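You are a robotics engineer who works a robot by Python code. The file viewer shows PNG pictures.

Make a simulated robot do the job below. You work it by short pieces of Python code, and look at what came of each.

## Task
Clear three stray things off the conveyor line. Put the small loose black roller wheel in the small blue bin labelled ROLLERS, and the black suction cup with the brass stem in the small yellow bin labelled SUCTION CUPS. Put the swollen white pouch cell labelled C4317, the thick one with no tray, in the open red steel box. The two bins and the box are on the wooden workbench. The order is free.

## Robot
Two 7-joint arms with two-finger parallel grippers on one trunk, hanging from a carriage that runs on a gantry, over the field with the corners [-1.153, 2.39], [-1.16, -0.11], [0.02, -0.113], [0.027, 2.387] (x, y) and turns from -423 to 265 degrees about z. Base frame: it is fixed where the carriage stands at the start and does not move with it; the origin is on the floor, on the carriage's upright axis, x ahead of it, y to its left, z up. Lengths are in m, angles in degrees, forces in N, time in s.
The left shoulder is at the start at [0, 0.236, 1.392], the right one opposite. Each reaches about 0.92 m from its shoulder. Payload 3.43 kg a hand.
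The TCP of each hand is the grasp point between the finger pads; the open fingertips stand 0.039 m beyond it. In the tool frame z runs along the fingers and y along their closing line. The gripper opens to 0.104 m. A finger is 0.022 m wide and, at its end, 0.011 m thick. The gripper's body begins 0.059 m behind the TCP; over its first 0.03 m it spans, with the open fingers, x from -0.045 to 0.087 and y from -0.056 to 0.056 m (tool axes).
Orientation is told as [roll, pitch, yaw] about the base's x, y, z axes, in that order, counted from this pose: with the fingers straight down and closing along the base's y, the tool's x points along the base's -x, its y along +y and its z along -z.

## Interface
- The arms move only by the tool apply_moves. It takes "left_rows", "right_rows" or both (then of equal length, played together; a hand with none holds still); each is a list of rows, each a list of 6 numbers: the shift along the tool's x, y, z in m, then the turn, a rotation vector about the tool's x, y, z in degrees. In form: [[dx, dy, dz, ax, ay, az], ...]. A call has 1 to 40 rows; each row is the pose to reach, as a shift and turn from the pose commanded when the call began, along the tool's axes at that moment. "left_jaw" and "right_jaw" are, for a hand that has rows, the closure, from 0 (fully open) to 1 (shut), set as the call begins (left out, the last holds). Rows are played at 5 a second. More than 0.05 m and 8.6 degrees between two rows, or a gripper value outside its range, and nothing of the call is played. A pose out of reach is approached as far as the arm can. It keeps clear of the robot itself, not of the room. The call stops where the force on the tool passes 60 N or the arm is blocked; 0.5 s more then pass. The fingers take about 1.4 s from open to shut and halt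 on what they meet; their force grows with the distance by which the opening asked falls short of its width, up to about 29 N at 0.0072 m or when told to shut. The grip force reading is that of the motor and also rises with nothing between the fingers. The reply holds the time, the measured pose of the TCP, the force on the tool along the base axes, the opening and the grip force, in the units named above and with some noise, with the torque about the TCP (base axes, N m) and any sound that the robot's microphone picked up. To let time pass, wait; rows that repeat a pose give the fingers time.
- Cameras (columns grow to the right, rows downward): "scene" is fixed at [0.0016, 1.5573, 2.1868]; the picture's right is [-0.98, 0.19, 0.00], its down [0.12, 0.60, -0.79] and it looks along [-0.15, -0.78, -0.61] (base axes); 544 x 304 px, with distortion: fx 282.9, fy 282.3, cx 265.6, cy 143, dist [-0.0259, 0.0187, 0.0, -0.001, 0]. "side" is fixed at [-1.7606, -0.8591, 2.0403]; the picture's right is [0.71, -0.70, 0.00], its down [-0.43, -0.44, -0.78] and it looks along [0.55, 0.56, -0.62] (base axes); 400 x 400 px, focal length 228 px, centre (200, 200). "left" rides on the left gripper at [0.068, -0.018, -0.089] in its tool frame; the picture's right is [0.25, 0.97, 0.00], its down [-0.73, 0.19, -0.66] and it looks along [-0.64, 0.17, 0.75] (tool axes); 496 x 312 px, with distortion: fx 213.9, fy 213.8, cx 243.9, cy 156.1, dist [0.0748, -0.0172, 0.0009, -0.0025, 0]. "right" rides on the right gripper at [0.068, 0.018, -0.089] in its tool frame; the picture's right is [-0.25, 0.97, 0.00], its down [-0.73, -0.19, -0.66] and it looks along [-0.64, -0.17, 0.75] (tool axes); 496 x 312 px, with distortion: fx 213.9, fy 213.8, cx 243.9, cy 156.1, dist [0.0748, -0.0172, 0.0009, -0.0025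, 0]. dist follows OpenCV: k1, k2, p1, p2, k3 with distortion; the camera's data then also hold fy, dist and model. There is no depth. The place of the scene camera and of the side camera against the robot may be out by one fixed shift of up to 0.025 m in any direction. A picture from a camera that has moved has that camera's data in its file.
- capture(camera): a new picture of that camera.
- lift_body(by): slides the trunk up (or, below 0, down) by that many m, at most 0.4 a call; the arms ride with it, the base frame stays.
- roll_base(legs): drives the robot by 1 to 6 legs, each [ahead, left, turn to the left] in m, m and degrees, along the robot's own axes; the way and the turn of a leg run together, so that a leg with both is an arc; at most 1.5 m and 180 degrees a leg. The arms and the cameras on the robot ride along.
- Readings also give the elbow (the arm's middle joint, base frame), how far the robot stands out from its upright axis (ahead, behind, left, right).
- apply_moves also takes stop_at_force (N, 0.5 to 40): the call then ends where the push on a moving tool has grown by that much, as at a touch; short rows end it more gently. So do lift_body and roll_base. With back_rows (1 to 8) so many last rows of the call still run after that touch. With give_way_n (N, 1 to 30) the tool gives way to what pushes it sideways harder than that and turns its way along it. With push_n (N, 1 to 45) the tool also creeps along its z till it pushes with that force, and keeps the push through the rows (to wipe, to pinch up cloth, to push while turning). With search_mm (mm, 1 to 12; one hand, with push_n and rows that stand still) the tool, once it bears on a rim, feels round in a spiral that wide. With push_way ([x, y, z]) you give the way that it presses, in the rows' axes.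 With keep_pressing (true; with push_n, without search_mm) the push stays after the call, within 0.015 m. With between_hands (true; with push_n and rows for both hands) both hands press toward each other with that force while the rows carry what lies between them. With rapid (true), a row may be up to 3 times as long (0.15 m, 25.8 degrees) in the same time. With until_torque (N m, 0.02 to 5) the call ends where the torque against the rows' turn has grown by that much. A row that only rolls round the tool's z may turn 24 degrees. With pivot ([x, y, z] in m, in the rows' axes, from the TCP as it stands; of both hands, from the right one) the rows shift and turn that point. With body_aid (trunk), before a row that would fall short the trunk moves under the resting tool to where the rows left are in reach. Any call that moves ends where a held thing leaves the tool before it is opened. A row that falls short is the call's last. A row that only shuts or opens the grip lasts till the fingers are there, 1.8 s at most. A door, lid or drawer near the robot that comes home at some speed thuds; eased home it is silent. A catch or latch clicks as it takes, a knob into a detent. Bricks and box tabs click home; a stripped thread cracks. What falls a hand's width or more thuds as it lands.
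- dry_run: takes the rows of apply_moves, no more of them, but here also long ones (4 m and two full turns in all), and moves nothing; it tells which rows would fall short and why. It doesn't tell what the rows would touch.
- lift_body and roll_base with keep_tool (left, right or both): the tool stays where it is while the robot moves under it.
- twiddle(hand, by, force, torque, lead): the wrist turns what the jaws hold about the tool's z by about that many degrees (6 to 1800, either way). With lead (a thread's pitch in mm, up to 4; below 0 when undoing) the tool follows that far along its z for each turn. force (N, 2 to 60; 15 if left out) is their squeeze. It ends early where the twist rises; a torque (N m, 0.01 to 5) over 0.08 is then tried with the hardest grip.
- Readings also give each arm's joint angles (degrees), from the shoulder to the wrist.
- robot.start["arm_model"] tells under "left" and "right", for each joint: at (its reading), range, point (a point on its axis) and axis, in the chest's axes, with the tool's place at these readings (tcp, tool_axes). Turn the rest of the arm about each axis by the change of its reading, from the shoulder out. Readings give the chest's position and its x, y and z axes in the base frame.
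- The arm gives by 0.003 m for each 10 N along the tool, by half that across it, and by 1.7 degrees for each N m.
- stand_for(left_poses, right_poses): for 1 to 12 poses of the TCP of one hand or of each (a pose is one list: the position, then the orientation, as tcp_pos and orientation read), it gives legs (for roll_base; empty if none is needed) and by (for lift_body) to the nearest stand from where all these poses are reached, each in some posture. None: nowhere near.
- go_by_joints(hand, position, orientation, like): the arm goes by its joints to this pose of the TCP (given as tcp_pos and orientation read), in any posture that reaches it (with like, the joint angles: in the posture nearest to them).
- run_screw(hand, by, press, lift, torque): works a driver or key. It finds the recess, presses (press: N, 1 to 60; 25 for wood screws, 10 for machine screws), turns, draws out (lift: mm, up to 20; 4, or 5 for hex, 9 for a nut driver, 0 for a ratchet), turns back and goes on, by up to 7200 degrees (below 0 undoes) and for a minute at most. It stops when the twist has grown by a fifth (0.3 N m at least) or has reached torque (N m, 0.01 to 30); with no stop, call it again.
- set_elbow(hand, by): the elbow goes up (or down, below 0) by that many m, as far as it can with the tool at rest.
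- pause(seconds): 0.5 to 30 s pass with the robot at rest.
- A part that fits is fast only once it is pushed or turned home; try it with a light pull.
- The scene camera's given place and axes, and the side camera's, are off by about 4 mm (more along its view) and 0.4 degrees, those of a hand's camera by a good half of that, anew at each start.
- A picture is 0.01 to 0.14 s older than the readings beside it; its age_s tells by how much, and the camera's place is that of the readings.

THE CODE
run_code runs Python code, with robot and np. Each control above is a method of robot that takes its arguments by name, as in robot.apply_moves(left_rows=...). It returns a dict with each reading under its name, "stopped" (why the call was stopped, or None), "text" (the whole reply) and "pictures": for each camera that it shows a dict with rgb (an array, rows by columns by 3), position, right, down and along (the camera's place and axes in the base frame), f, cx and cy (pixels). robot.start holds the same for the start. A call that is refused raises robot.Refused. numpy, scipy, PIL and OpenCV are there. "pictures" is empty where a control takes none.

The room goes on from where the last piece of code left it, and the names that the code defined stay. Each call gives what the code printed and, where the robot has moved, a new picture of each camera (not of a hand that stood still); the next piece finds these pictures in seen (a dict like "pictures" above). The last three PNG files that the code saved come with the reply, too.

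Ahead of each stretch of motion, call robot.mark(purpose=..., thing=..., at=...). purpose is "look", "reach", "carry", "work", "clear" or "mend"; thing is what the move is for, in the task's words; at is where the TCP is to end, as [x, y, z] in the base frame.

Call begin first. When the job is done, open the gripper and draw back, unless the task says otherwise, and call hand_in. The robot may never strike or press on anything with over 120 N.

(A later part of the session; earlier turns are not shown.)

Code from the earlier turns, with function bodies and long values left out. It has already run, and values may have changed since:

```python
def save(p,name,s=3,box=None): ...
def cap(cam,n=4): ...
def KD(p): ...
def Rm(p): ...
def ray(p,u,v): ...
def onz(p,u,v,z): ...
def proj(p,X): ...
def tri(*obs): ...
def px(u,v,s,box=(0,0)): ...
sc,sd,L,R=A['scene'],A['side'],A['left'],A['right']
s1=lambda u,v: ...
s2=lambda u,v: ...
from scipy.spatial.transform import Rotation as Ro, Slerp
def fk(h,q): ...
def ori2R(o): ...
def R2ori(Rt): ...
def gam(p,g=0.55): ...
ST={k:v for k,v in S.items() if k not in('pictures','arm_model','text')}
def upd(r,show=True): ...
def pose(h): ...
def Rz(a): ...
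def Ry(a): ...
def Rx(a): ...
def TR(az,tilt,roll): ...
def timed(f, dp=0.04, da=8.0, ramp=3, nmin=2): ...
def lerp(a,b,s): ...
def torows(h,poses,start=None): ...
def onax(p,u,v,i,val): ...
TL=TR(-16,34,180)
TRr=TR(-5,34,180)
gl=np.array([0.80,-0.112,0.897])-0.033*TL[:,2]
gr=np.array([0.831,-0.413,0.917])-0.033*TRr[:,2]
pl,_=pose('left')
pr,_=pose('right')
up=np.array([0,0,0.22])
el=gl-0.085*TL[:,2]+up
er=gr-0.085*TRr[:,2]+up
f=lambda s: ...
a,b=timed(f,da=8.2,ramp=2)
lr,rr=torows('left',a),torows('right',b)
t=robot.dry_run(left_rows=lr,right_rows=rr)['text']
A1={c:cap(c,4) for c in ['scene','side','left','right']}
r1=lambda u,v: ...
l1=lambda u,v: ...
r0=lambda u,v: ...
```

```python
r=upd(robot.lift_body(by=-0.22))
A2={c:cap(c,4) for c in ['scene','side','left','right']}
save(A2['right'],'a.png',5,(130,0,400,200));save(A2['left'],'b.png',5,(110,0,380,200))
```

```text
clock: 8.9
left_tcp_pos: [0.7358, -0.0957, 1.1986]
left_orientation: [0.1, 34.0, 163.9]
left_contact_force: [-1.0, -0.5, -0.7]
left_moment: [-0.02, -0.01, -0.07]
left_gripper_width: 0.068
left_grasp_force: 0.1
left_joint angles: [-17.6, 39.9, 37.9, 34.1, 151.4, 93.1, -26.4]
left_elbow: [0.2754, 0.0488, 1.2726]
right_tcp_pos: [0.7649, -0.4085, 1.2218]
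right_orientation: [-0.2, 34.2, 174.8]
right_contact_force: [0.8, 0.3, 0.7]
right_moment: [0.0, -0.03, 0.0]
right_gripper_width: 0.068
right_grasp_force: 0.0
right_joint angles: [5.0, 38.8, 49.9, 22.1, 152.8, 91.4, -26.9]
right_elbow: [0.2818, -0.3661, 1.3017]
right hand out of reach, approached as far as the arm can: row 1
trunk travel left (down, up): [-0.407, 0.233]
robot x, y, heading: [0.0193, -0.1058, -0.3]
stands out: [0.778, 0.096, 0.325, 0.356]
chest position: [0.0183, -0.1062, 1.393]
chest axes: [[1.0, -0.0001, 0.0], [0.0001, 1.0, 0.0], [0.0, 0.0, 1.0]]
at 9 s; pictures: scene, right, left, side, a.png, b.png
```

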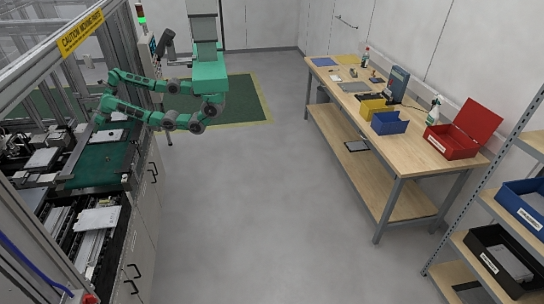

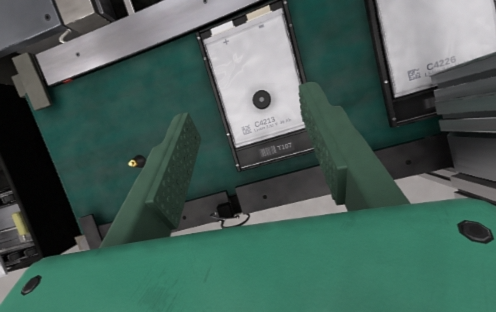

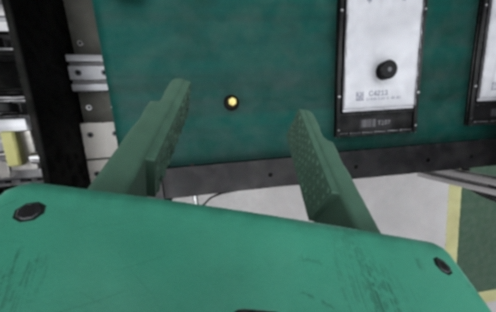

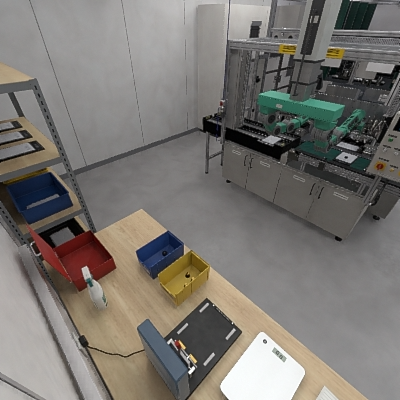

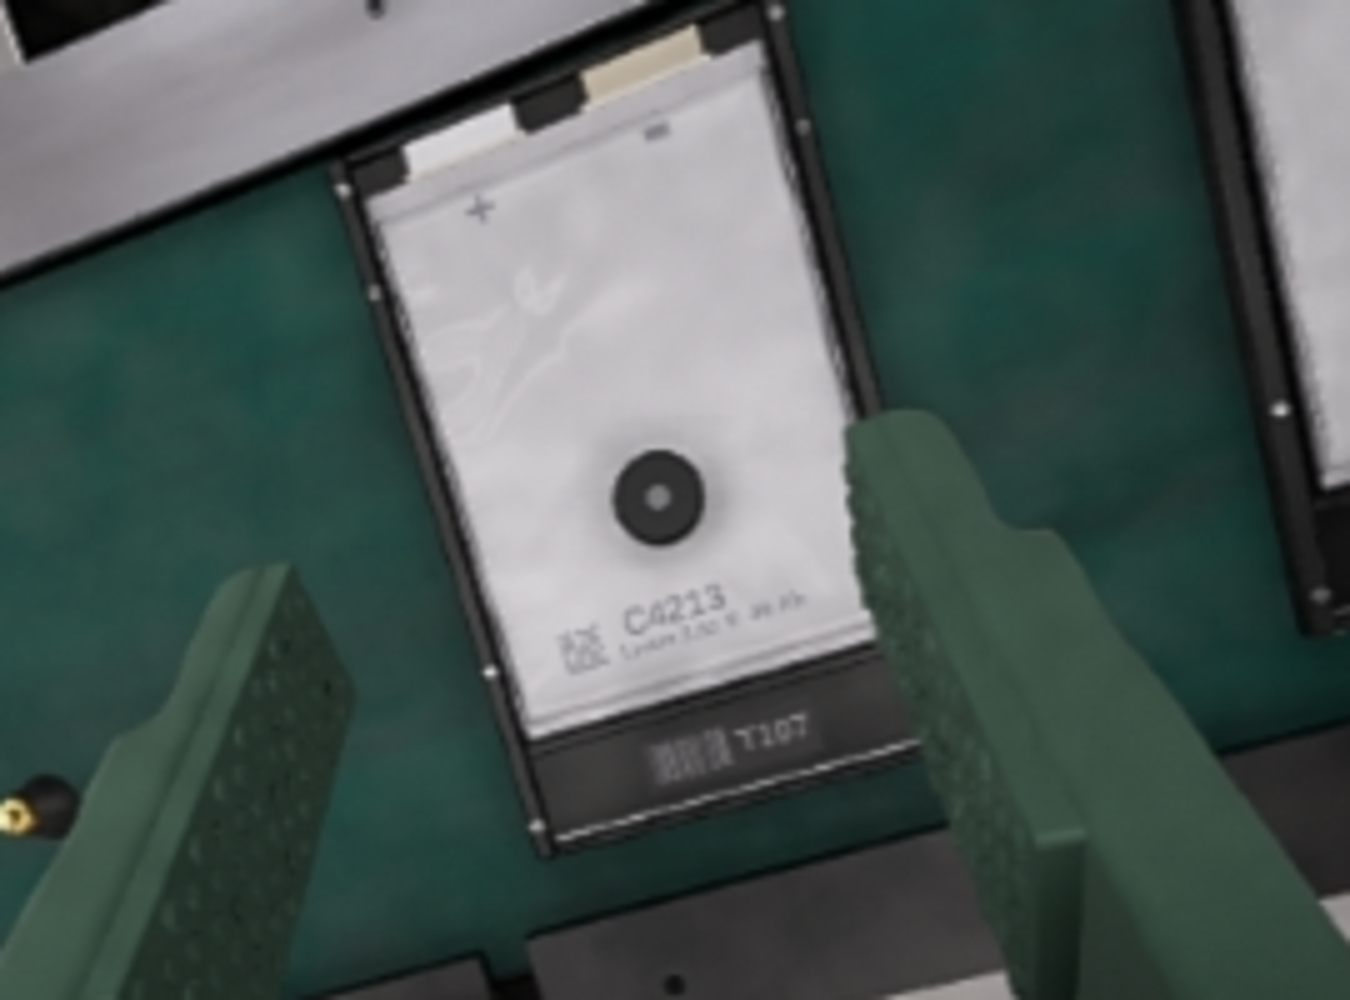

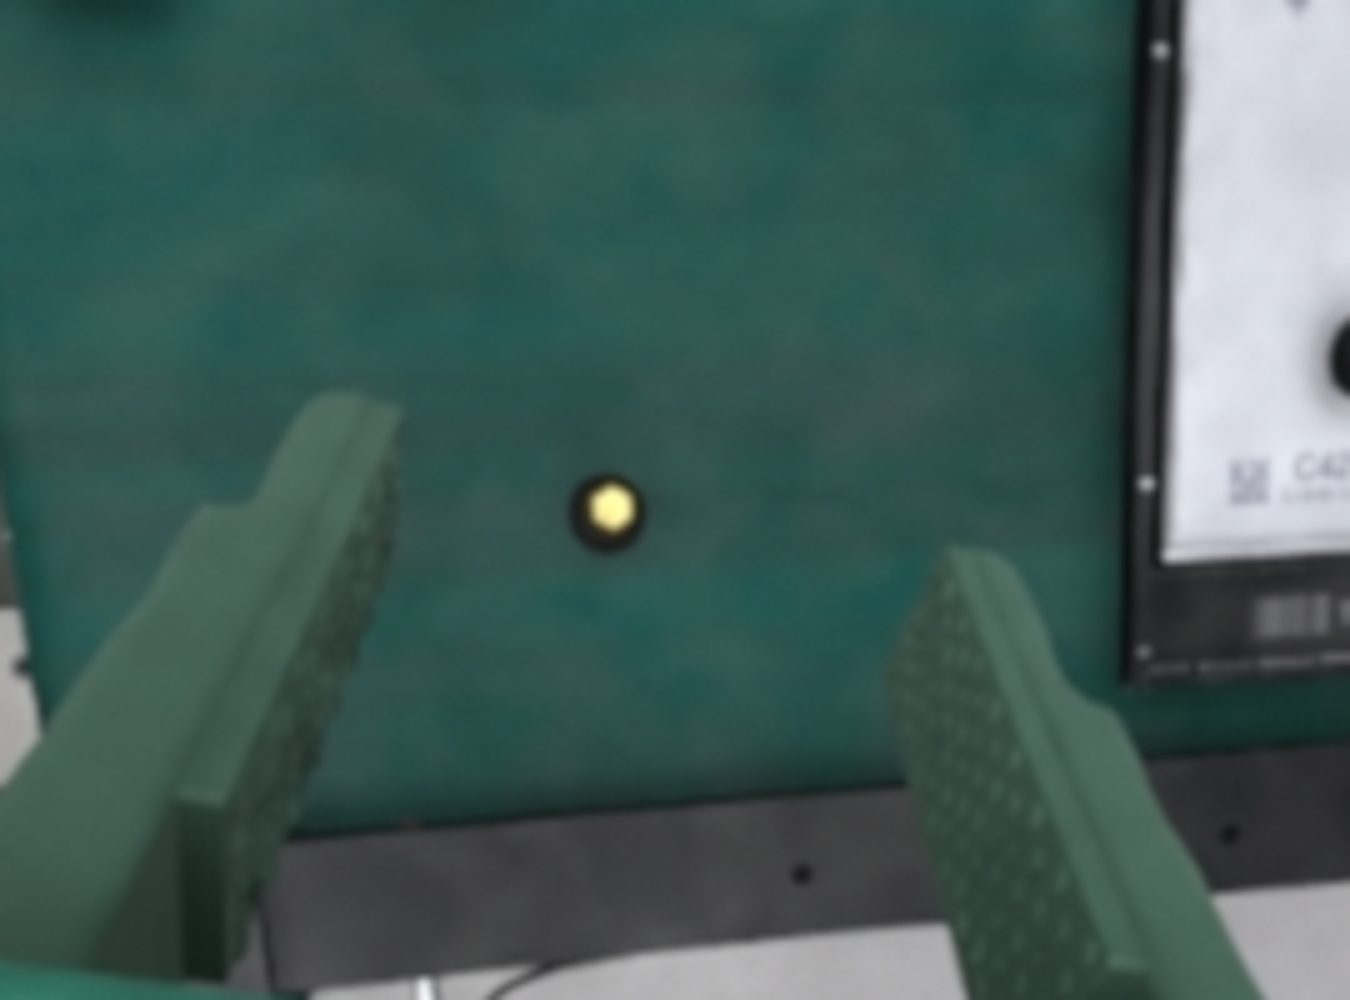

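```python
print(r['stopped'],[k for k in r.keys()])
pl,Rl=pose('left');pr,Rr=pose('right')
for dz in [0.02,0.1,0.206]:
    f=lambda s:[(pl-[0,0,dz*s],Rl),(pr-[0,0,dz*s],Rr)]
    a,b=timed(f)
    print(dz,len(a),robot.dry_run(left_rows=torows('left',a),right_rows=torows('right',b))['text'])
print(robot.stand_for(left_poses=[list(gl)+list(R2ori(TL))],right_poses=[list(gr)+list(R2ori(TRr))])['text'])
```

```text
None ['stopped', 'text', 'clock', 'left_tcp_pos', 'left_orientation', 'left_contact_force', 'left_moment', 'left_gripper_width', 'left_grasp_force', 'left_joint angles', 'left_elbow', 'right_tcp_pos', 'right_orientation', 'right_contact_force', 'right_moment', 'right_gripper_width', 'right_grasp_force', 'right_joint angles', 'right_elbow', 'right hand out of reach, approached as far as the arm can', 'trunk travel left (down, up)', 'robot x, y, heading', 'stands out', 'chest position', 'chest axes', 'pictures']
0.02 2 every row is in reach
0.1 5 every row is in reach
0.206 8 every row is in reach
legs: None
by: None
at 9 s; pictures: scene, side
```

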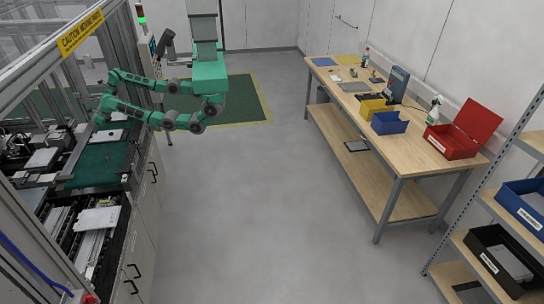

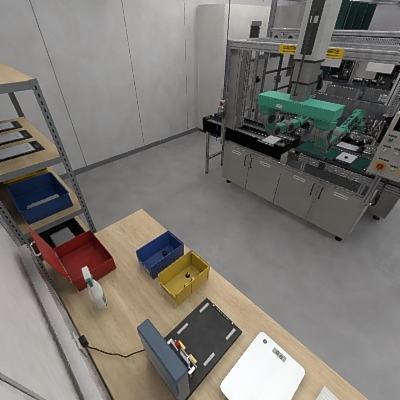

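```python
r=upd(robot.lift_body(by=-0.2))
```

```text
clock: 12.0
left_tcp_pos: [0.7363, -0.0963, 0.9984]
left_orientation: [0.1, 34.0, 163.9]
left_contact_force: [-0.2, -0.4, 0.6]
left_moment: [-0.01, -0.02, 0.02]
left_gripper_width: 0.068
left_grasp_force: 0.1
left_joint angles: [-17.6, 39.9, 37.4, 34.6, 151.4, 93.1, -26.4]
left_elbow: [0.2743, 0.0467, 1.0725]
right_tcp_pos: [0.7651, -0.4068, 1.0232]
right_orientation: [-0.2, 34.2, 174.8]
right_contact_force: [-0.8, 0.0, -0.4]
right_moment: [0.03, 0.01, 0.01]
right_gripper_width: 0.068
right_grasp_force: 0.1
right_joint angles: [5.0, 38.7, 49.3, 22.8, 152.8, 91.5, -27.0]
right_elbow: [0.2771, -0.3623, 1.0996]
trunk travel left (down, up): [-0.207, 0.433]
robot x, y, heading: [0.0193, -0.1058, -0.3]
stands out: [0.778, 0.096, 0.325, 0.356]
chest position: [0.0182, -0.1066, 1.1963]
chest axes: [[1.0, -0.0001, 0.0], [0.0001, 1.0, 0.0], [0.0, 0.0, 1.0]]
at 12 s; pictures: scene, right, left, side
```

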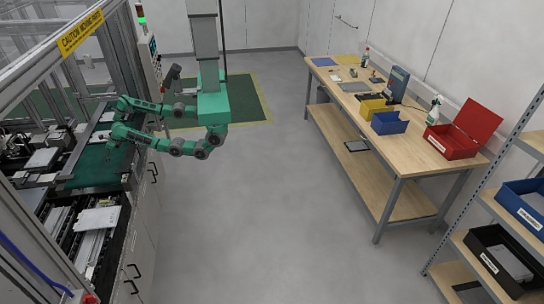

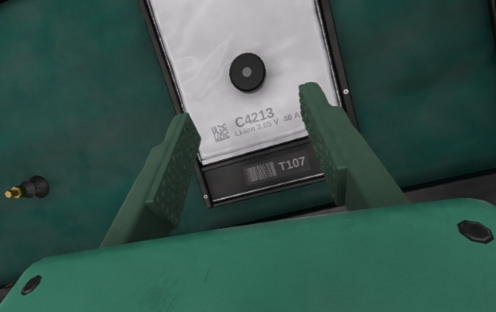

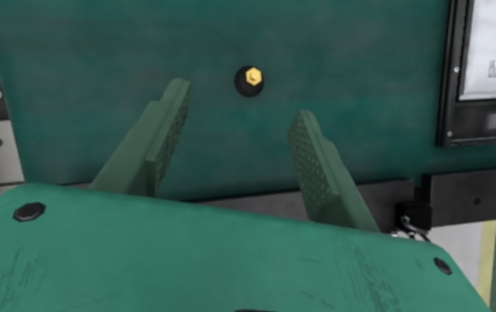

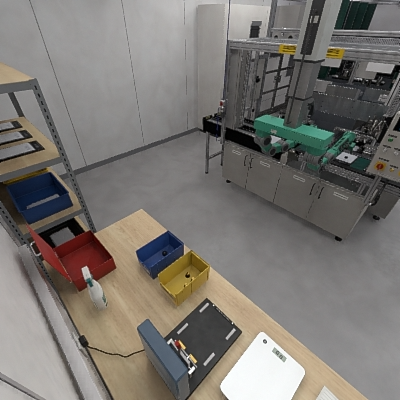

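```python
A3={c:cap(c,4) for c in ['scene','side','left','right']}
save(A3['right'],'a.png',6,(150,30,370,220));save(A3['left'],'b.png',8,(150,40,330,160));save(gam(A3['right'],0.6),'c.png',16,(0,160,70,215))
```

```text
at 12 s; pictures: a.png, b.png, c.png
```

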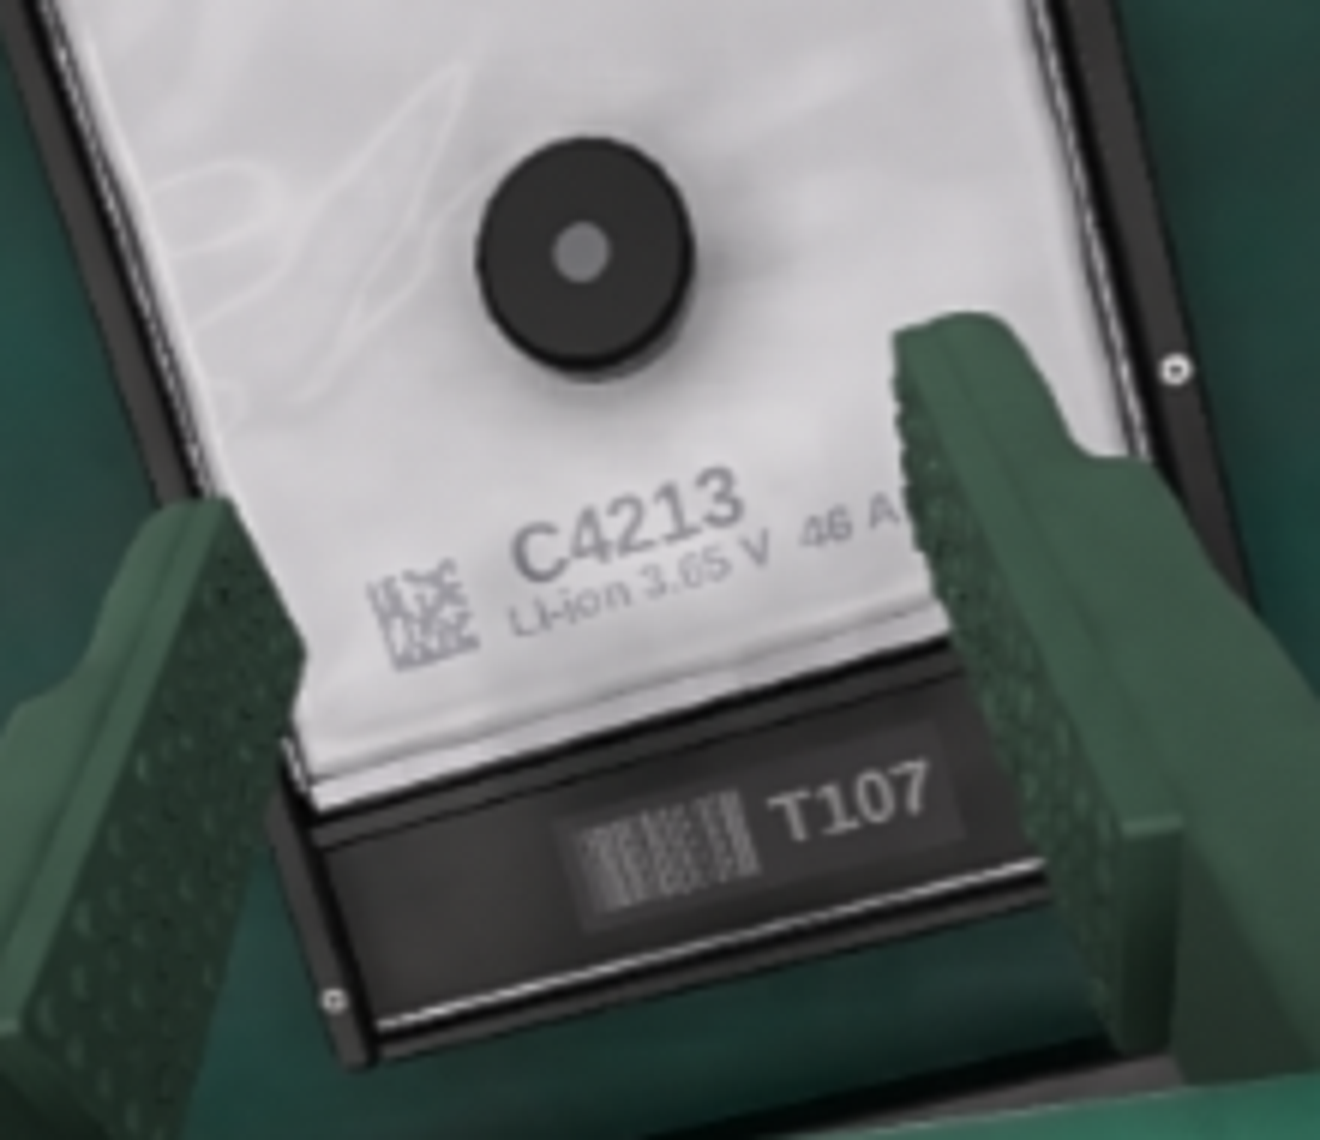

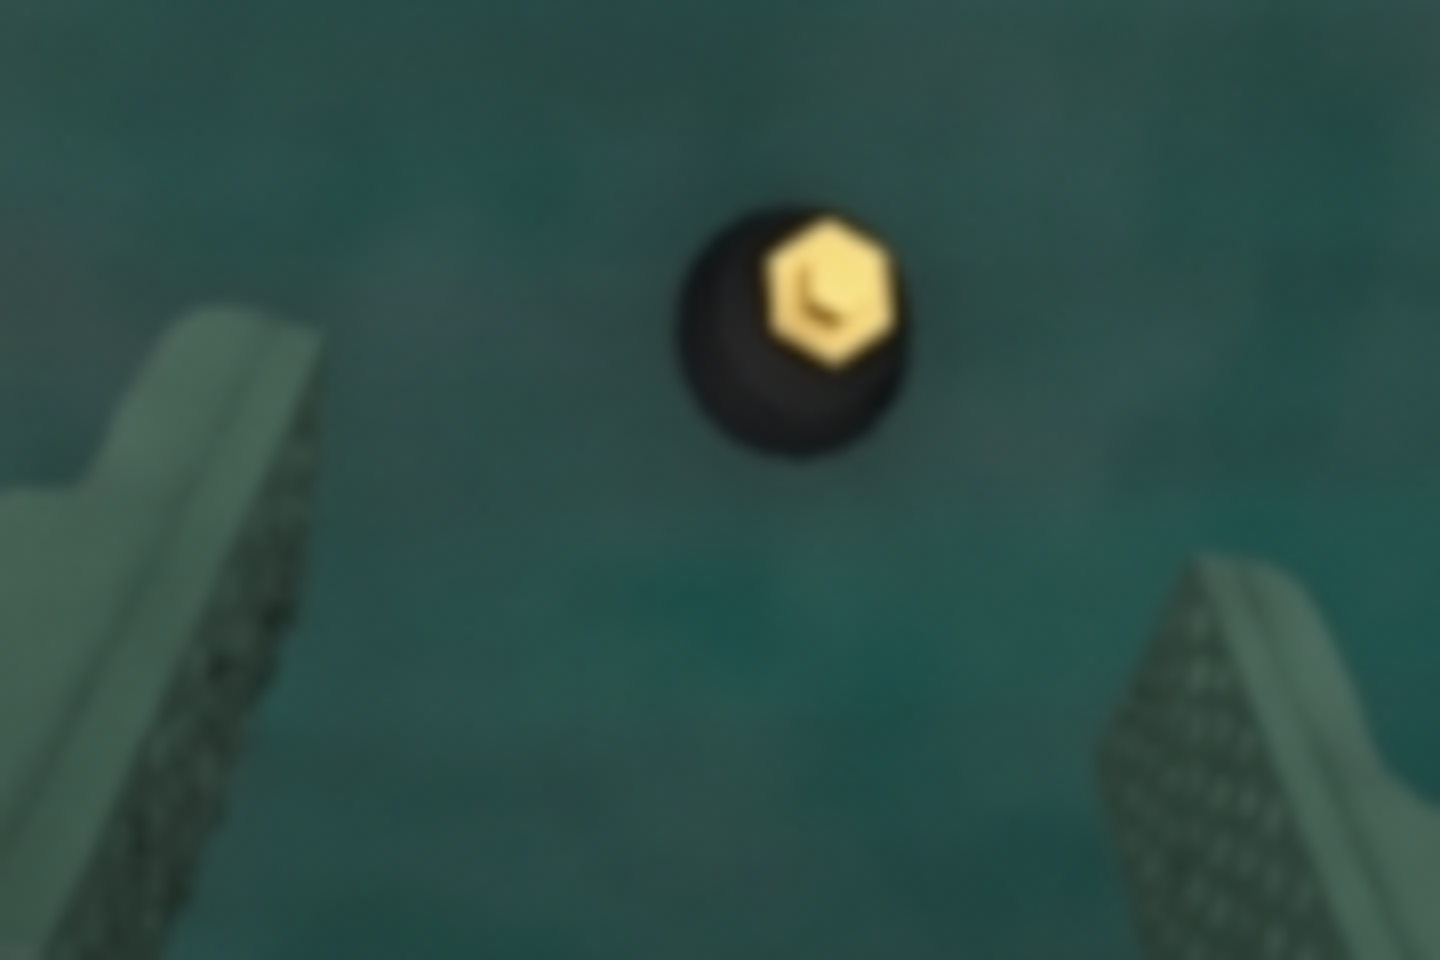

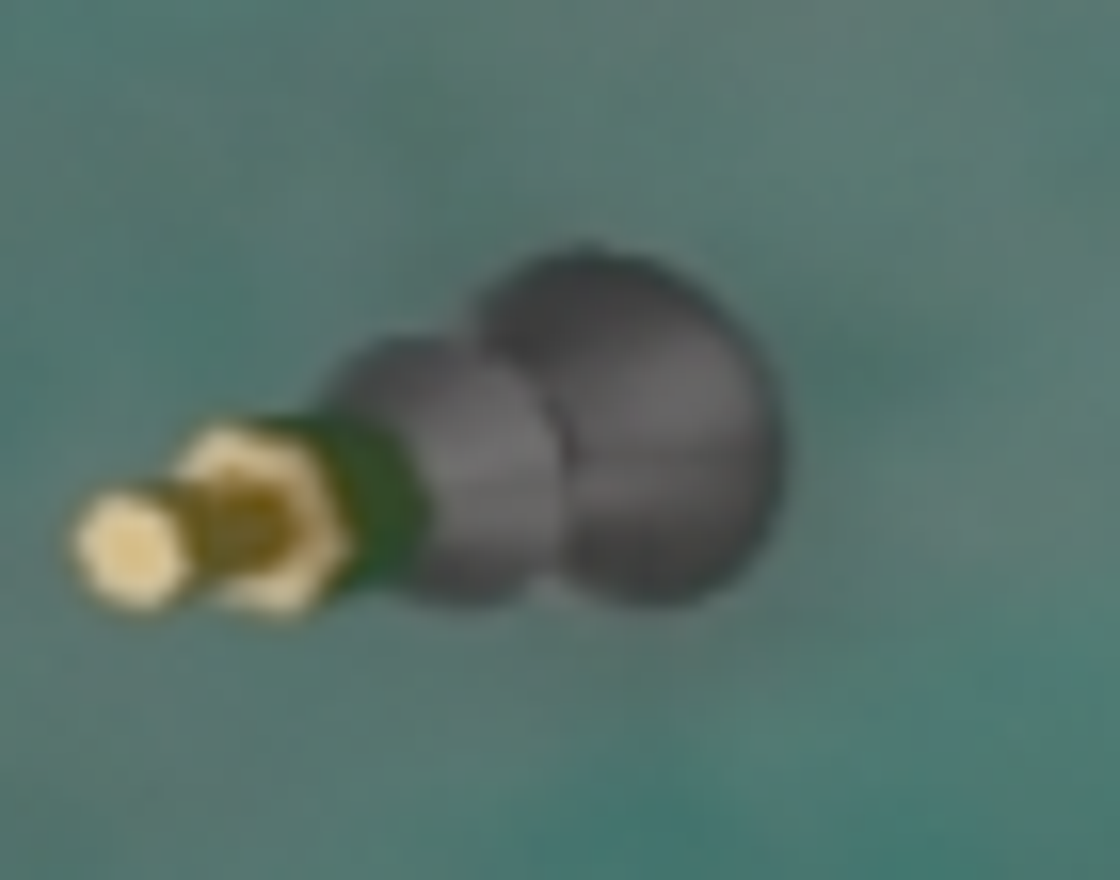

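```python
r3=lambda u,v:(A3['right'],*px(u,v,6,(150,30)));l3=lambda u,v:(A3['left'],*px(u,v,8,(150,40)));r3c=lambda u,v:(A3['right'],*px(u,v,16,(0,160)))
for n,o in {'roller top':[r3(581,252),r0(434,490),r1(1130,246),l1(1392,243)],'qr':[r3(422,616),r0(508,383),r1(1015,480),l1(1162,456)],'2':[r3(630,527),r0(423,404),r1(1157,417),l1(1310,430)],
 'cup top':[l3(842,280),r3c(130,550),r0(1169,311),r1(108,738),l1(177,495)],'hex top':[l3(831,293),r3c(260,520)],'cup base':[l3(793,330),r3c(625,425),r0(1143,250)]}.items():
    print(n,tri(*o),tri(o[0],o[1]))
for uv in [(130,550),(260,520),(345,500),(440,470),(625,425)]: print(onax(*r3c(*uv),1,-0.118))
print('hex af',np.linalg.norm(onz(*l3(766,293),0.92)-onz(*l3(895,293),0.92)), A3['left']['right'])
# finger tip corners in tool frame (on the pad planes)
for h,fn,pts in [('right',r3,[(225,498,-1),(305,655,-1),(893,333,1)]),('left',l3,[(325,328,-1),(1200,550,1),(1095,755,1)])]:
    p,Rt=pose(h)
    for u,v,sg in pts:
        o,d=ray(*fn(u,v));o=Rt.T@(o-p);d=Rt.T@d;print(h,o+d*(sg*0.034-o[1])/d[1], o+d*(0.039-o[2])/d[2])
```

```text
roller top (array([ 0.8263, -0.4139,  0.9253]), [0.0003, 0.0015, 0.0017, 0.0032]) (array([ 0.8259, -0.4138,  0.9259]), [0.0002, 0.0015])
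qr (array([ 0.7817, -0.3684,  0.9115]), [0.0007, 0.0019, 0.0021, 0.004]) (array([ 0.781 , -0.3684,  0.9131]), [0.0003, 0.0016])
2 (array([ 0.7855, -0.4076,  0.911 ]), [0.0009, 0.0031, 0.0014, 0.004]) (array([ 0.7847, -0.4076,  0.9127]), [0.0005, 0.0031])
cup top (array([ 0.7871, -0.1186,  0.9268]), [0.0005, 0.0022, 0.0019, 0.0022, 0.0018]) (array([ 0.7869, -0.1188,  0.927 ]), [0.0006, 0.0021])
hex top (array([ 0.7871, -0.119 ,  0.9199]), [0.0007, 0.0024]) (array([ 0.7871, -0.119 ,  0.9199]), [0.0007, 0.0024])
cup base (array([ 0.7876, -0.1185,  0.8962]), [0.0011, 0.0028, 0.003]) (array([ 0.7878, -0.1189,  0.8961]), [0.0009, 0.0028])
[ 0.7849 -0.118   0.926 ]
[ 0.7848 -0.118   0.9186]
[ 0.7847 -0.118   0.9134]
[ 0.7851 -0.118   0.9073]
[ 0.7851 -0.118   0.8948]
hex af 0.014110714868906266 [-0.0682 -0.9873  0.1433]
right [ 0.0095 -0.034   0.0322] [ 0.0063 -0.0369  0.039 ]
right [-0.0119 -0.034   0.0327] [-0.016  -0.0367  0.039 ]
right [0.0144 0.034  0.0223] [0.0065 0.0365 0.039 ]
left [ 0.0188 -0.034   0.0203] [ 0.0104 -0.0366  0.039 ]
left [0.0109 0.034  0.0371] [0.0101 0.0348 0.039 ]
left [-0.0109  0.034   0.0383] [-0.0113  0.0343  0.039 ]
at 12 s; pictures: none, as the robot has not moved
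```

```python
d=onz(*l3(829,215),0.92)-onz(*l3(836,370),0.92);print('hex az',np.degrees(np.arctan2(d[1],d[0])))
TL=TR(-12,34,180);TRr=TR(-5,34,180)
def from_corner(c,Rt): return np.array(c)+0.011*Rt[:,0]-0.039*Rt[:,2]
gl=from_corner([0.7845,-0.1188,0.9098],TL); gr=from_corner([0.829,-0.4142,0.9130],TRr)
def slerp(Ra,Rb,s): return Ra@Ro.from_rotvec(Ro.from_matrix(Ra.T@Rb).as_rotvec()*s).as_matrix()
def go(show=True,check=True,**kw):
    if check:
        t=robot.dry_run(**{k:v for k,v in kw.items() if k.endswith('t_rows')})['text']
        if not t.startswith('every'): print('DRY:',t); return None
    return upd(robot.apply_moves(**kw),show)
pl,Rl=pose('left');pr,Rr=pose('right')
a,b=timed(lambda s:[(lerp(pl,gl,s),slerp(Rl,TL,s)),(lerp(pr,gr,s),slerp(Rr,TRr,s))],dp=0.018)
print(gl,gr,len(a))
robot.mark(purpose='reach',thing='black roller wheel and black suction cup',at=gr.tolist())
r=go(left_rows=torows('left',a),right_rows=torows('right',b),left_jaw=0.6,right_jaw=0.5)
```

```text
hex az -0.7673570254486808
[ 0.7721 -0.1162  0.9483] [ 0.8164 -0.4131  0.9515] 8
clock: 14.0
left_tcp_pos: [0.7703, -0.1158, 0.9478]
left_orientation: [0.1, 34.0, 167.9]
left_contact_force: [-0.1, 0.3, -0.1]
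left_moment: [-0.02, -0.04, 0.0]
left_gripper_width: 0.0421
left_grasp_force: 0.1
left_joint angles: [-19.1, 53.8, 23.9, 22.6, 153.6, 78.7, -14.8]
left_elbow: [0.2984, 0.0332, 1.0917]
right_tcp_pos: [0.8152, -0.4134, 0.9524]
right_orientation: [-0.1, 34.2, 174.8]
right_contact_force: [0.8, 0.2, -0.4]
right_moment: [-0.01, 0.01, -0.03]
right_gripper_width: 0.0518
right_grasp_force: 0.1
right_joint angles: [5.1, 58.0, 23.4, 16.0, 159.2, 74.6, -20.8]
right_elbow: [0.3206, -0.3695, 1.1162]
left joints allow a turn about the tool's z of: [160.0, -190.0]
right joints allow a turn about the tool's z of: [190.0, -150.0]
trunk travel left (down, up): [-0.207, 0.433]
robot x, y, heading: [0.0193, -0.1058, -0.3]
stands out: [0.827, 0.096, 0.326, 0.362]
chest position: [0.0184, -0.1058, 1.191]
chest axes: [[1.0, -0.0001, 0.0], [0.0001, 1.0, 0.0], [0.0, 0.0, 1.0]]
at 14 s; pictures: scene, right, left, side
```

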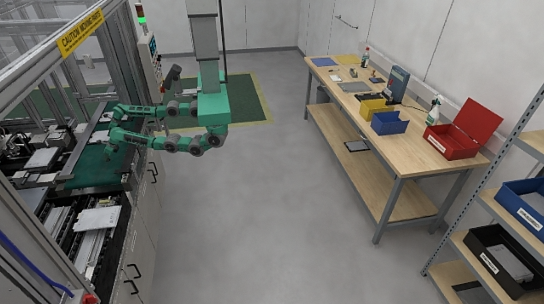

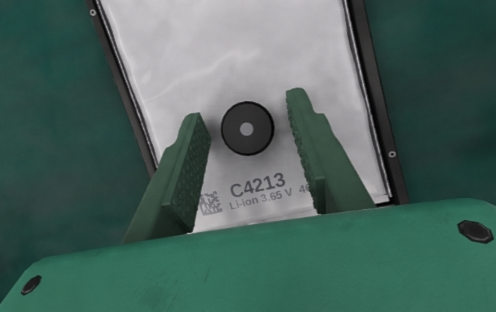

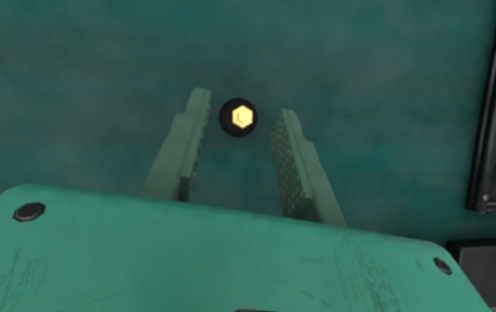

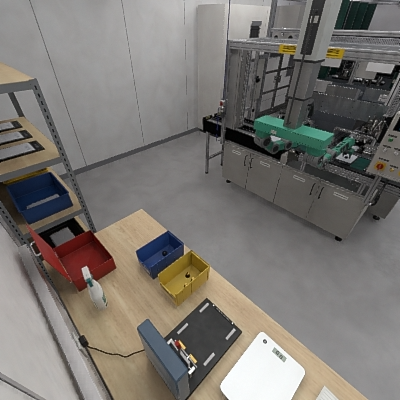

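```python
Z=[0.]*6
r=upd(robot.apply_moves(left_rows=[Z],right_rows=[Z],left_jaw=1.0,right_jaw=1.0))
```

```text
clock: 15.4
left_tcp_pos: [0.7702, -0.1157, 0.9478]
left_orientation: [0.1, 34.0, 167.9]
left_contact_force: [0.2, 0.5, -0.2]
left_mean force: [0.11, 0.04, 0.09]
left_moment: [-0.01, 0.02, 0.01]
left_gripper_width: 0.0
left_grasp_force: 25.6
left_joint angles: [-19.1, 53.7, 23.9, 22.7, 153.6, 78.7, -14.9]
left_elbow: [0.2984, 0.0332, 1.0917]
right_tcp_pos: [0.8154, -0.4133, 0.952]
right_orientation: [-0.1, 34.3, 174.7]
right_contact_force: [-0.3, 0.1, 0.0]
right_mean force: [0.12, -0.05, 0.15]
right_moment: [-0.03, -0.02, 0.01]
right_gripper_width: 0.0343
right_grasp_force: 29.3
right_joint angles: [5.1, 58.0, 23.3, 16.0, 159.2, 74.5, -20.7]
right_elbow: [0.3206, -0.3695, 1.1162]
left joints allow a turn about the tool's z of: [160.0, -190.0]
right joints allow a turn about the tool's z of: [190.0, -150.0]
trunk travel left (down, up): [-0.207, 0.433]
robot x, y, heading: [0.0193, -0.1058, -0.3]
stands out: [0.824, 0.096, 0.326, 0.361]
chest position: [0.0184, -0.1057, 1.191]
chest axes: [[1.0, -0.0001, 0.0], [0.0001, 1.0, 0.0], [0.0, 0.0, 1.0]]
at 15 s; pictures: scene, right, left, side
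```

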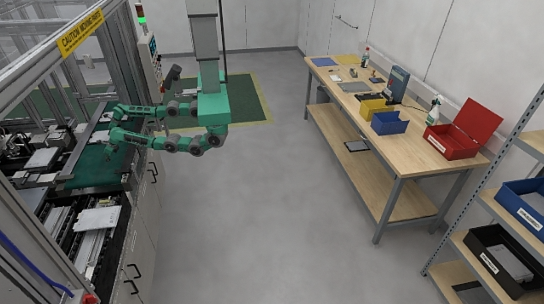

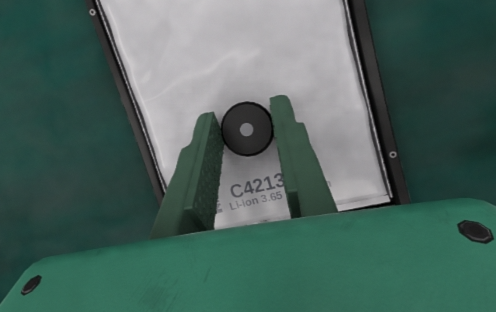

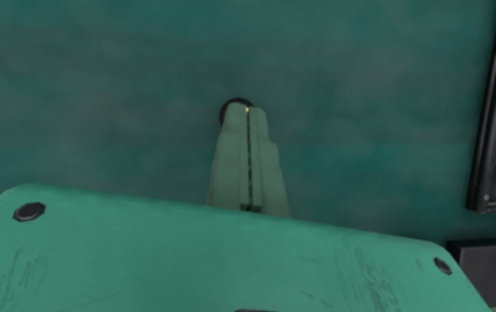

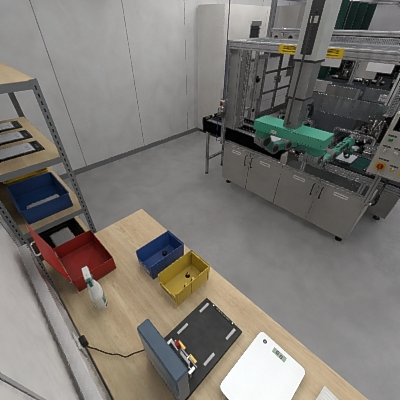

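```python
A4={c:cap(c,6) for c in ['scene','side','left','right']}
save(gam(A4['left'],0.7),'a.png',12,(200,80,290,160));save(gam(A4['scene'],0.7),'b.png',20,(85,125,135,175))
print(proj(A4['left'],[[0.7875,-0.1188,z] for z in (0.895,0.92,0.927)]),A4['left']['position'])
```

```text
[[236.8092 116.7029]
 [241.094  115.0729]
 [242.5783 114.5077]] [ 0.7805 -0.1003  1.0602]
at 15 s; pictures: a.png, b.png
```

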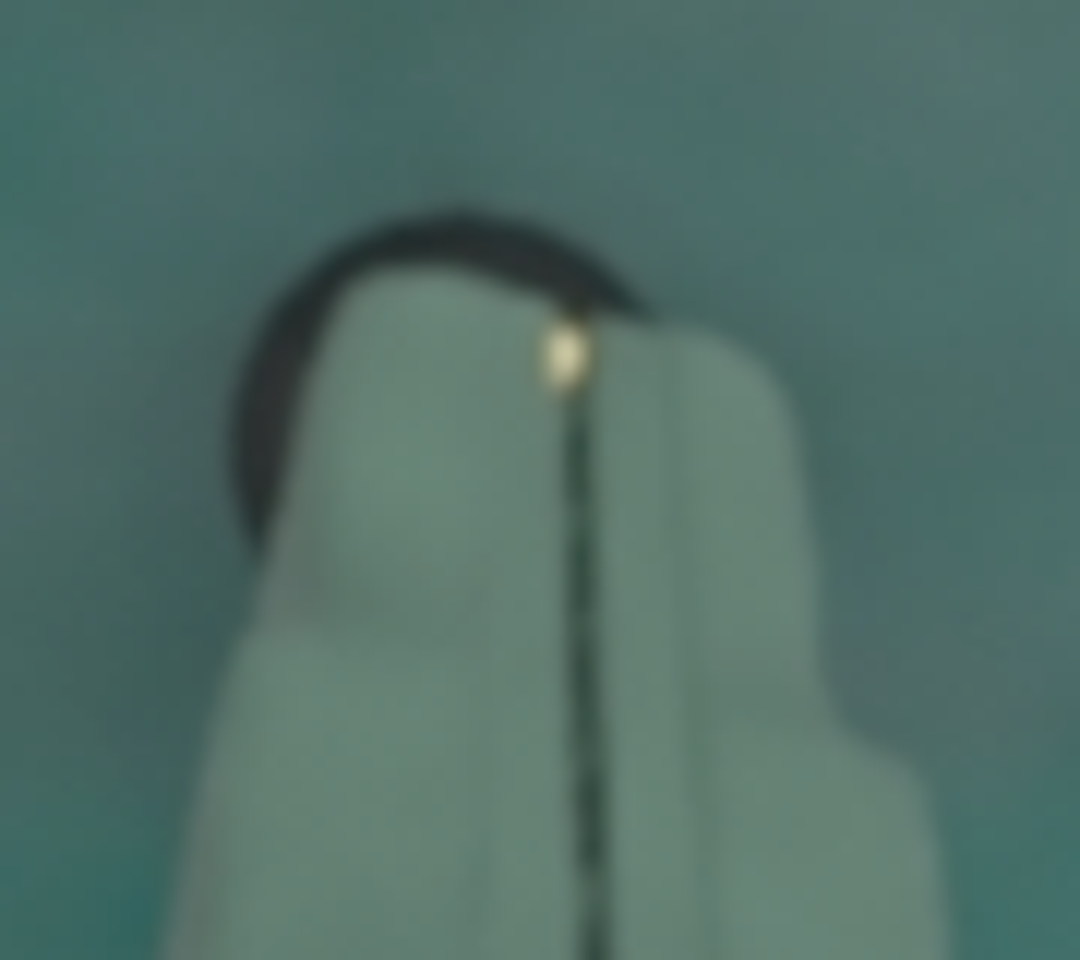

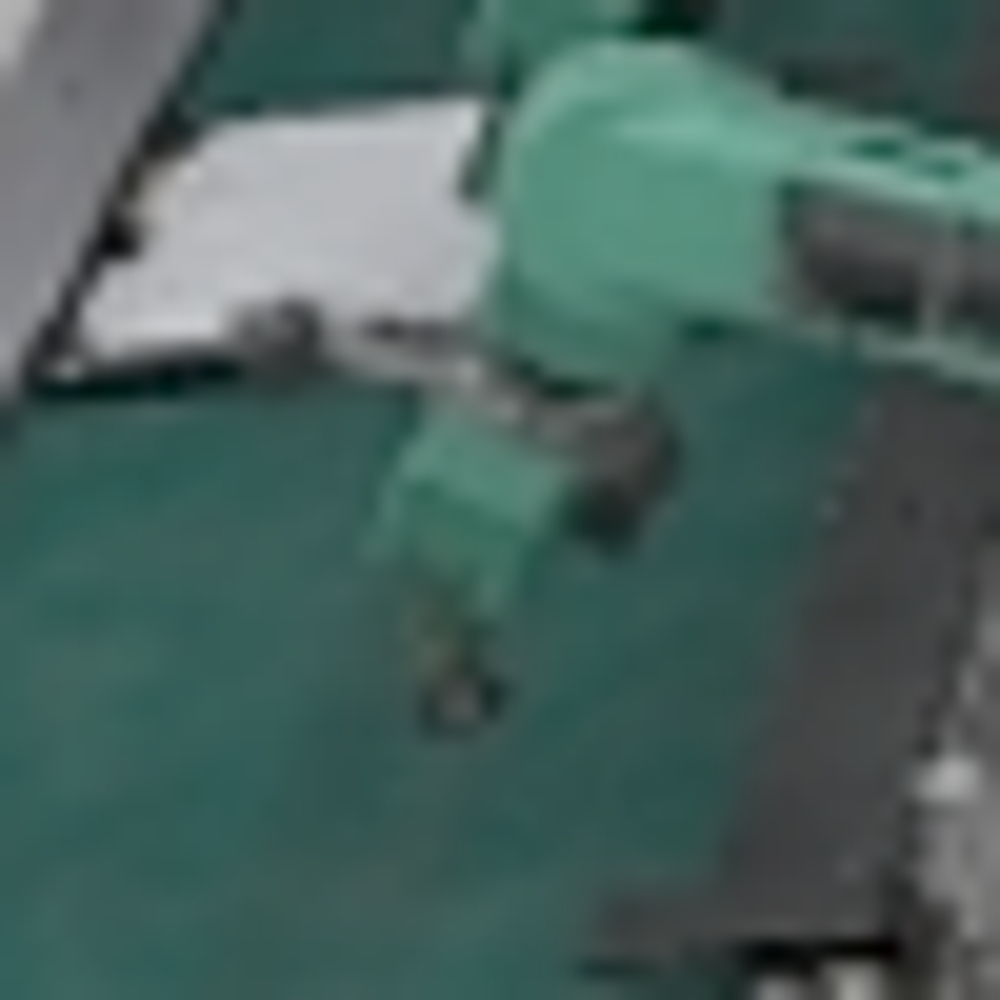

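```python
gl=from_corner([0.7872,-0.1190,0.8962],TL)
pl,Rl=pose('left')
robot.mark(purpose='mend',thing='black suction cup',at=gl.tolist())
upd(robot.apply_moves(left_rows=[Z],left_jaw=0.58),False)
a,=timed(lambda s:[(lerp(pl,gl,s),Rl)],dp=0.005,ramp=1)
r=go(left_rows=torows('left',a),stop_at_force=3)
```

```text
clock: 18.0
left_tcp_pos: [0.7759, -0.1173, 0.9349]
left_orientation: [0.1, 34.0, 167.9]
left_contact_force: [0.2, -0.3, -0.5]
left_moment: [-0.02, -0.02, 0.01]
left_gripper_width: 0.0439
left_grasp_force: 0.0
left_joint angles: [-19.0, 56.3, 20.4, 21.3, 154.6, 75.7, -13.7]
left_elbow: [0.3018, 0.0306, 1.0995]
right_tcp_pos: [0.8154, -0.4133, 0.952]
right_orientation: [-0.1, 34.3, 174.7]
right_contact_force: [-0.1, -0.7, 0.5]
right_moment: [-0.01, 0.0, -0.01]
right_gripper_width: 0.0343
right_grasp_force: 28.7
right_joint angles: [5.1, 58.0, 23.3, 16.0, 159.2, 74.5, -20.7]
right_elbow: [0.3206, -0.3695, 1.1162]
left joints allow a turn about the tool's z of: [160.0, -180.0]
trunk travel left (down, up): [-0.207, 0.433]
robot x, y, heading: [0.0193, -0.1058, -0.3]
stands out: [0.824, 0.095, 0.326, 0.361]
chest position: [0.0184, -0.1057, 1.191]
chest axes: [[1.0, -0.0001, 0.0], [0.0001, 1.0, 0.0], [0.0, 0.0, 1.0]]
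at 18 s; pictures: scene, left, side
```

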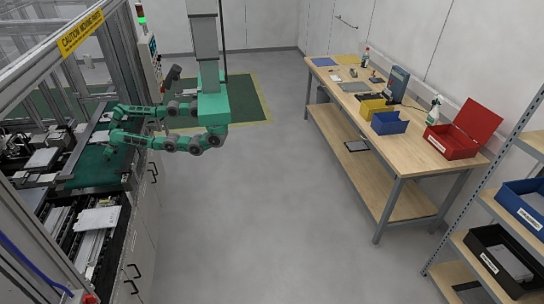

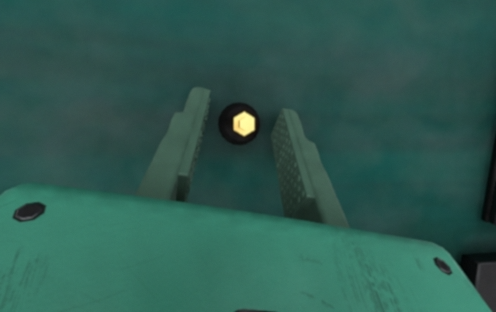

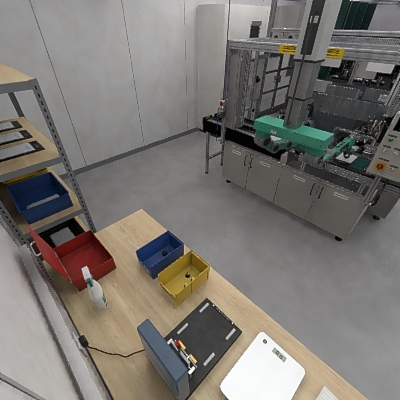

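```python
r=upd(robot.apply_moves(left_rows=[Z],left_jaw=1.0))
```

```text
clock: 19.2
left_tcp_pos: [0.776, -0.1173, 0.935]
left_orientation: [0.1, 34.0, 167.9]
left_contact_force: [0.2, 0.2, 0.1]
left_mean force: [-0.16, 0.04, 0.01]
left_moment: [-0.01, 0.03, -0.02]
left_gripper_width: 0.0217
left_grasp_force: 28.9
left_joint angles: [-19.0, 56.2, 20.4, 21.3, 154.6, 75.7, -13.7]
left_elbow: [0.3018, 0.0306, 1.0995]
right_tcp_pos: [0.8154, -0.4133, 0.952]
right_orientation: [-0.1, 34.3, 174.7]
right_contact_force: [-0.3, 0.5, 0.3]
right_mean force: [0.05, -0.27, 0.01]
right_moment: [0.03, 0.01, -0.04]
right_gripper_width: 0.0343
right_grasp_force: 28.4
right_joint angles: [5.1, 58.0, 23.3, 16.0, 159.2, 74.5, -20.7]
right_elbow: [0.3206, -0.3695, 1.1162]
left joints allow a turn about the tool's z of: [160.0, -180.0]
trunk travel left (down, up): [-0.207, 0.433]
robot x, y, heading: [0.0193, -0.1058, -0.3]
stands out: [0.824, 0.095, 0.326, 0.361]
chest position: [0.0184, -0.1057, 1.191]
chest axes: [[1.0, -0.0001, 0.0], [0.0001, 1.0, 0.0], [0.0, 0.0, 1.0]]
at 19 s; pictures: scene, left, side
```

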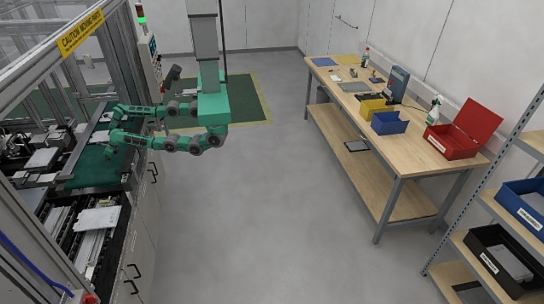

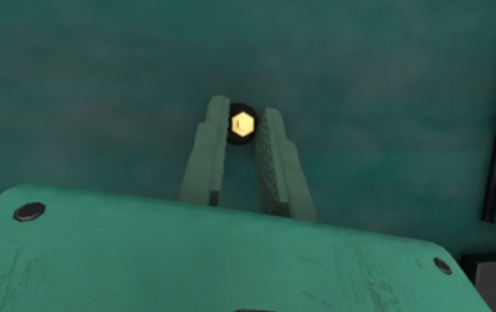

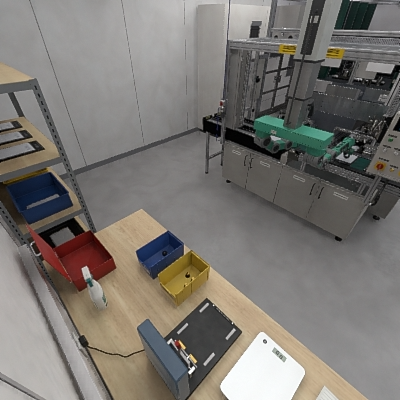

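```python
def bez(P,s):
    P=[np.array(p,float) for p in P]
    while len(P)>1: P=[lerp(a,b,s) for a,b in zip(P[:-1],P[1:])]
    return P[0]
def sm(s,a=0,b=1):
    t=np.clip((s-a)/(b-a),0,1);return t*t*(3-2*t)
pl,Rl=pose('left');pr,Rr=pose('right')
el=np.array([0.59,0.080,1.12]);er=np.array([0.59,-0.131,1.12]);TC=TR(0,12,180)
f=lambda s:[(bez([pl,pl+[-0.02,0.005,0.14],el],s),slerp(Rl,TC,sm(s,0.3))),(bez([pr,pr+[-0.02,0,0.14],er],s),slerp(Rr,TC,sm(s,0.3)))]
a,b=timed(f,dp=0.035)
robot.mark(purpose='carry',thing='black roller wheel and black suction cup',at=er.tolist())
r=go(left_rows=torows('left',a),right_rows=torows('right',b))
```

```text
clock: 22.7
left_tcp_pos: [0.5901, 0.0809, 1.1226]
left_orientation: [-0.2, 12.0, 180.1]
left_contact_force: [-1.1, -0.3, -0.5]
left_moment: [-0.01, 0.01, 0.02]
left_gripper_width: 0.0217
left_grasp_force: 29.1
left_joint angles: [-5.3, 24.3, 86.3, 16.0, 114.9, 152.4, -59.3]
left_elbow: [0.2191, 0.1088, 1.1364]
right_tcp_pos: [0.5884, -0.1313, 1.1183]
right_orientation: [0.0, 11.9, -179.8]
right_contact_force: [-1.0, 0.4, -1.0]
right_moment: [-0.01, 0.0, 0.02]
right_gripper_width: 0.0336
right_grasp_force: 29.0
right_joint angles: [-21.8, 35.5, 73.7, 14.4, 115.5, 147.6, -40.6]
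right_elbow: [0.2344, -0.2567, 1.1523]
left joints allow a turn about the tool's z of: [120.0, -240.0]
right joints allow a turn about the tool's z of: [220.0, -130.0]
trunk travel left (down, up): [-0.207, 0.433]
robot x, y, heading: [0.0193, -0.1058, -0.3]
stands out: [0.646, 0.097, 0.313, 0.328]
chest position: [0.0174, -0.1083, 1.1929]
chest axes: [[1.0, -0.0001, 0.0], [0.0001, 1.0, 0.0], [0.0, 0.0, 1.0]]
at 23 s; pictures: scene, right, left, side
```

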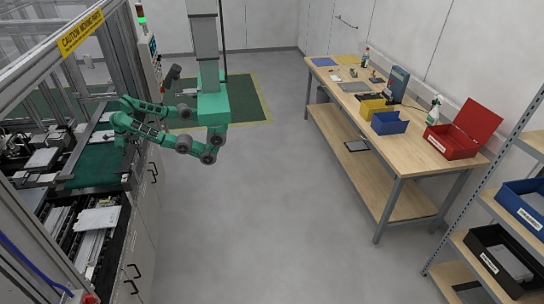

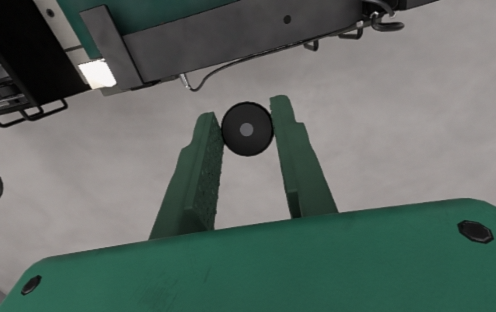

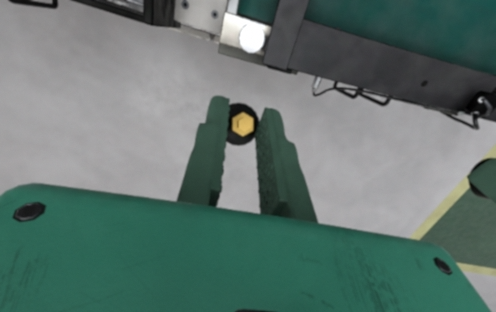

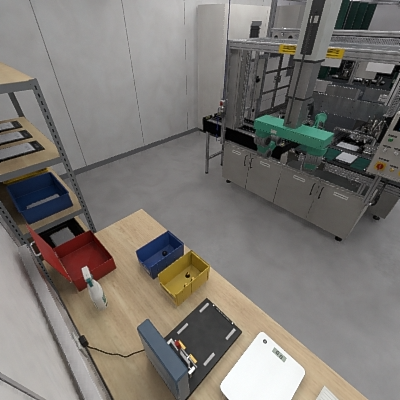

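```python
A5={c:cap(c,4) for c in ['scene','side','left','right']}
def legs_through(wps):
    x,y,h=ST['robot x, y, heading'];out=[]
    for X,Y,H in wps:
        th=np.radians(H-h);k=1 if abs(th)<1e-4 else (th/2)/np.sin(th/2)
        v=Rz(-(h+H)/2)@np.array([X-x,Y-y,0])*k;out.append([float(v[0]),float(v[1]),float(H-h)]);x,y,h=X,Y,H
    return out
lg=legs_through([(-0.398,-0.06,90),(-0.815,-0.106,180)]);print(lg)
robot.mark(purpose='carry',thing='black roller wheel and black suction cup',at=[-1.385,-0.083,1.12])
r=upd(robot.roll_base(legs=lg))
```

```text
[[-0.292936482186734, 0.3632129766833307, 90.3], [0.29138271862045323, 0.3636393496530186, 90.0]]
clock: 30.9
left_tcp_pos: [-1.3833, -0.2913, 1.1219]
left_orientation: [0.0, 12.1, -0.1]
left_contact_force: [0.2, 0.0, 0.0]
left_moment: [-0.01, 0.0, -0.03]
left_gripper_width: 0.0217
left_grasp_force: 29.0
left_joint angles: [-5.3, 24.2, 86.3, 16.1, 114.9, 152.4, -59.2]
left_elbow: [-1.0167, -0.3203, 1.1378]
right_tcp_pos: [-1.382, -0.0776, 1.1179]
right_orientation: [0.0, 11.8, 0.2]
right_contact_force: [-0.3, -0.1, -0.7]
right_moment: [-0.03, 0.0, 0.01]
right_gripper_width: 0.0336
right_grasp_force: 28.7
right_joint angles: [-21.7, 35.9, 73.6, 14.2, 115.4, 147.7, -40.7]
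right_elbow: [-1.0299, 0.0471, 1.1522]
trunk travel left (down, up): [-0.206, 0.434]
robot x, y, heading: [-0.8082, -0.1021, 180.2]
stands out: [0.646, 0.097, 0.313, 0.328]
chest position: [-0.8102, -0.1033, 1.1933]
chest axes: [[-1.0, 0.0015, -0.0002], [-0.0015, -1.0, -0.0005], [-0.0002, -0.0005, 1.0]]
cut short: leg 1, 2
at 31 s; pictures: scene, right, left, side
```

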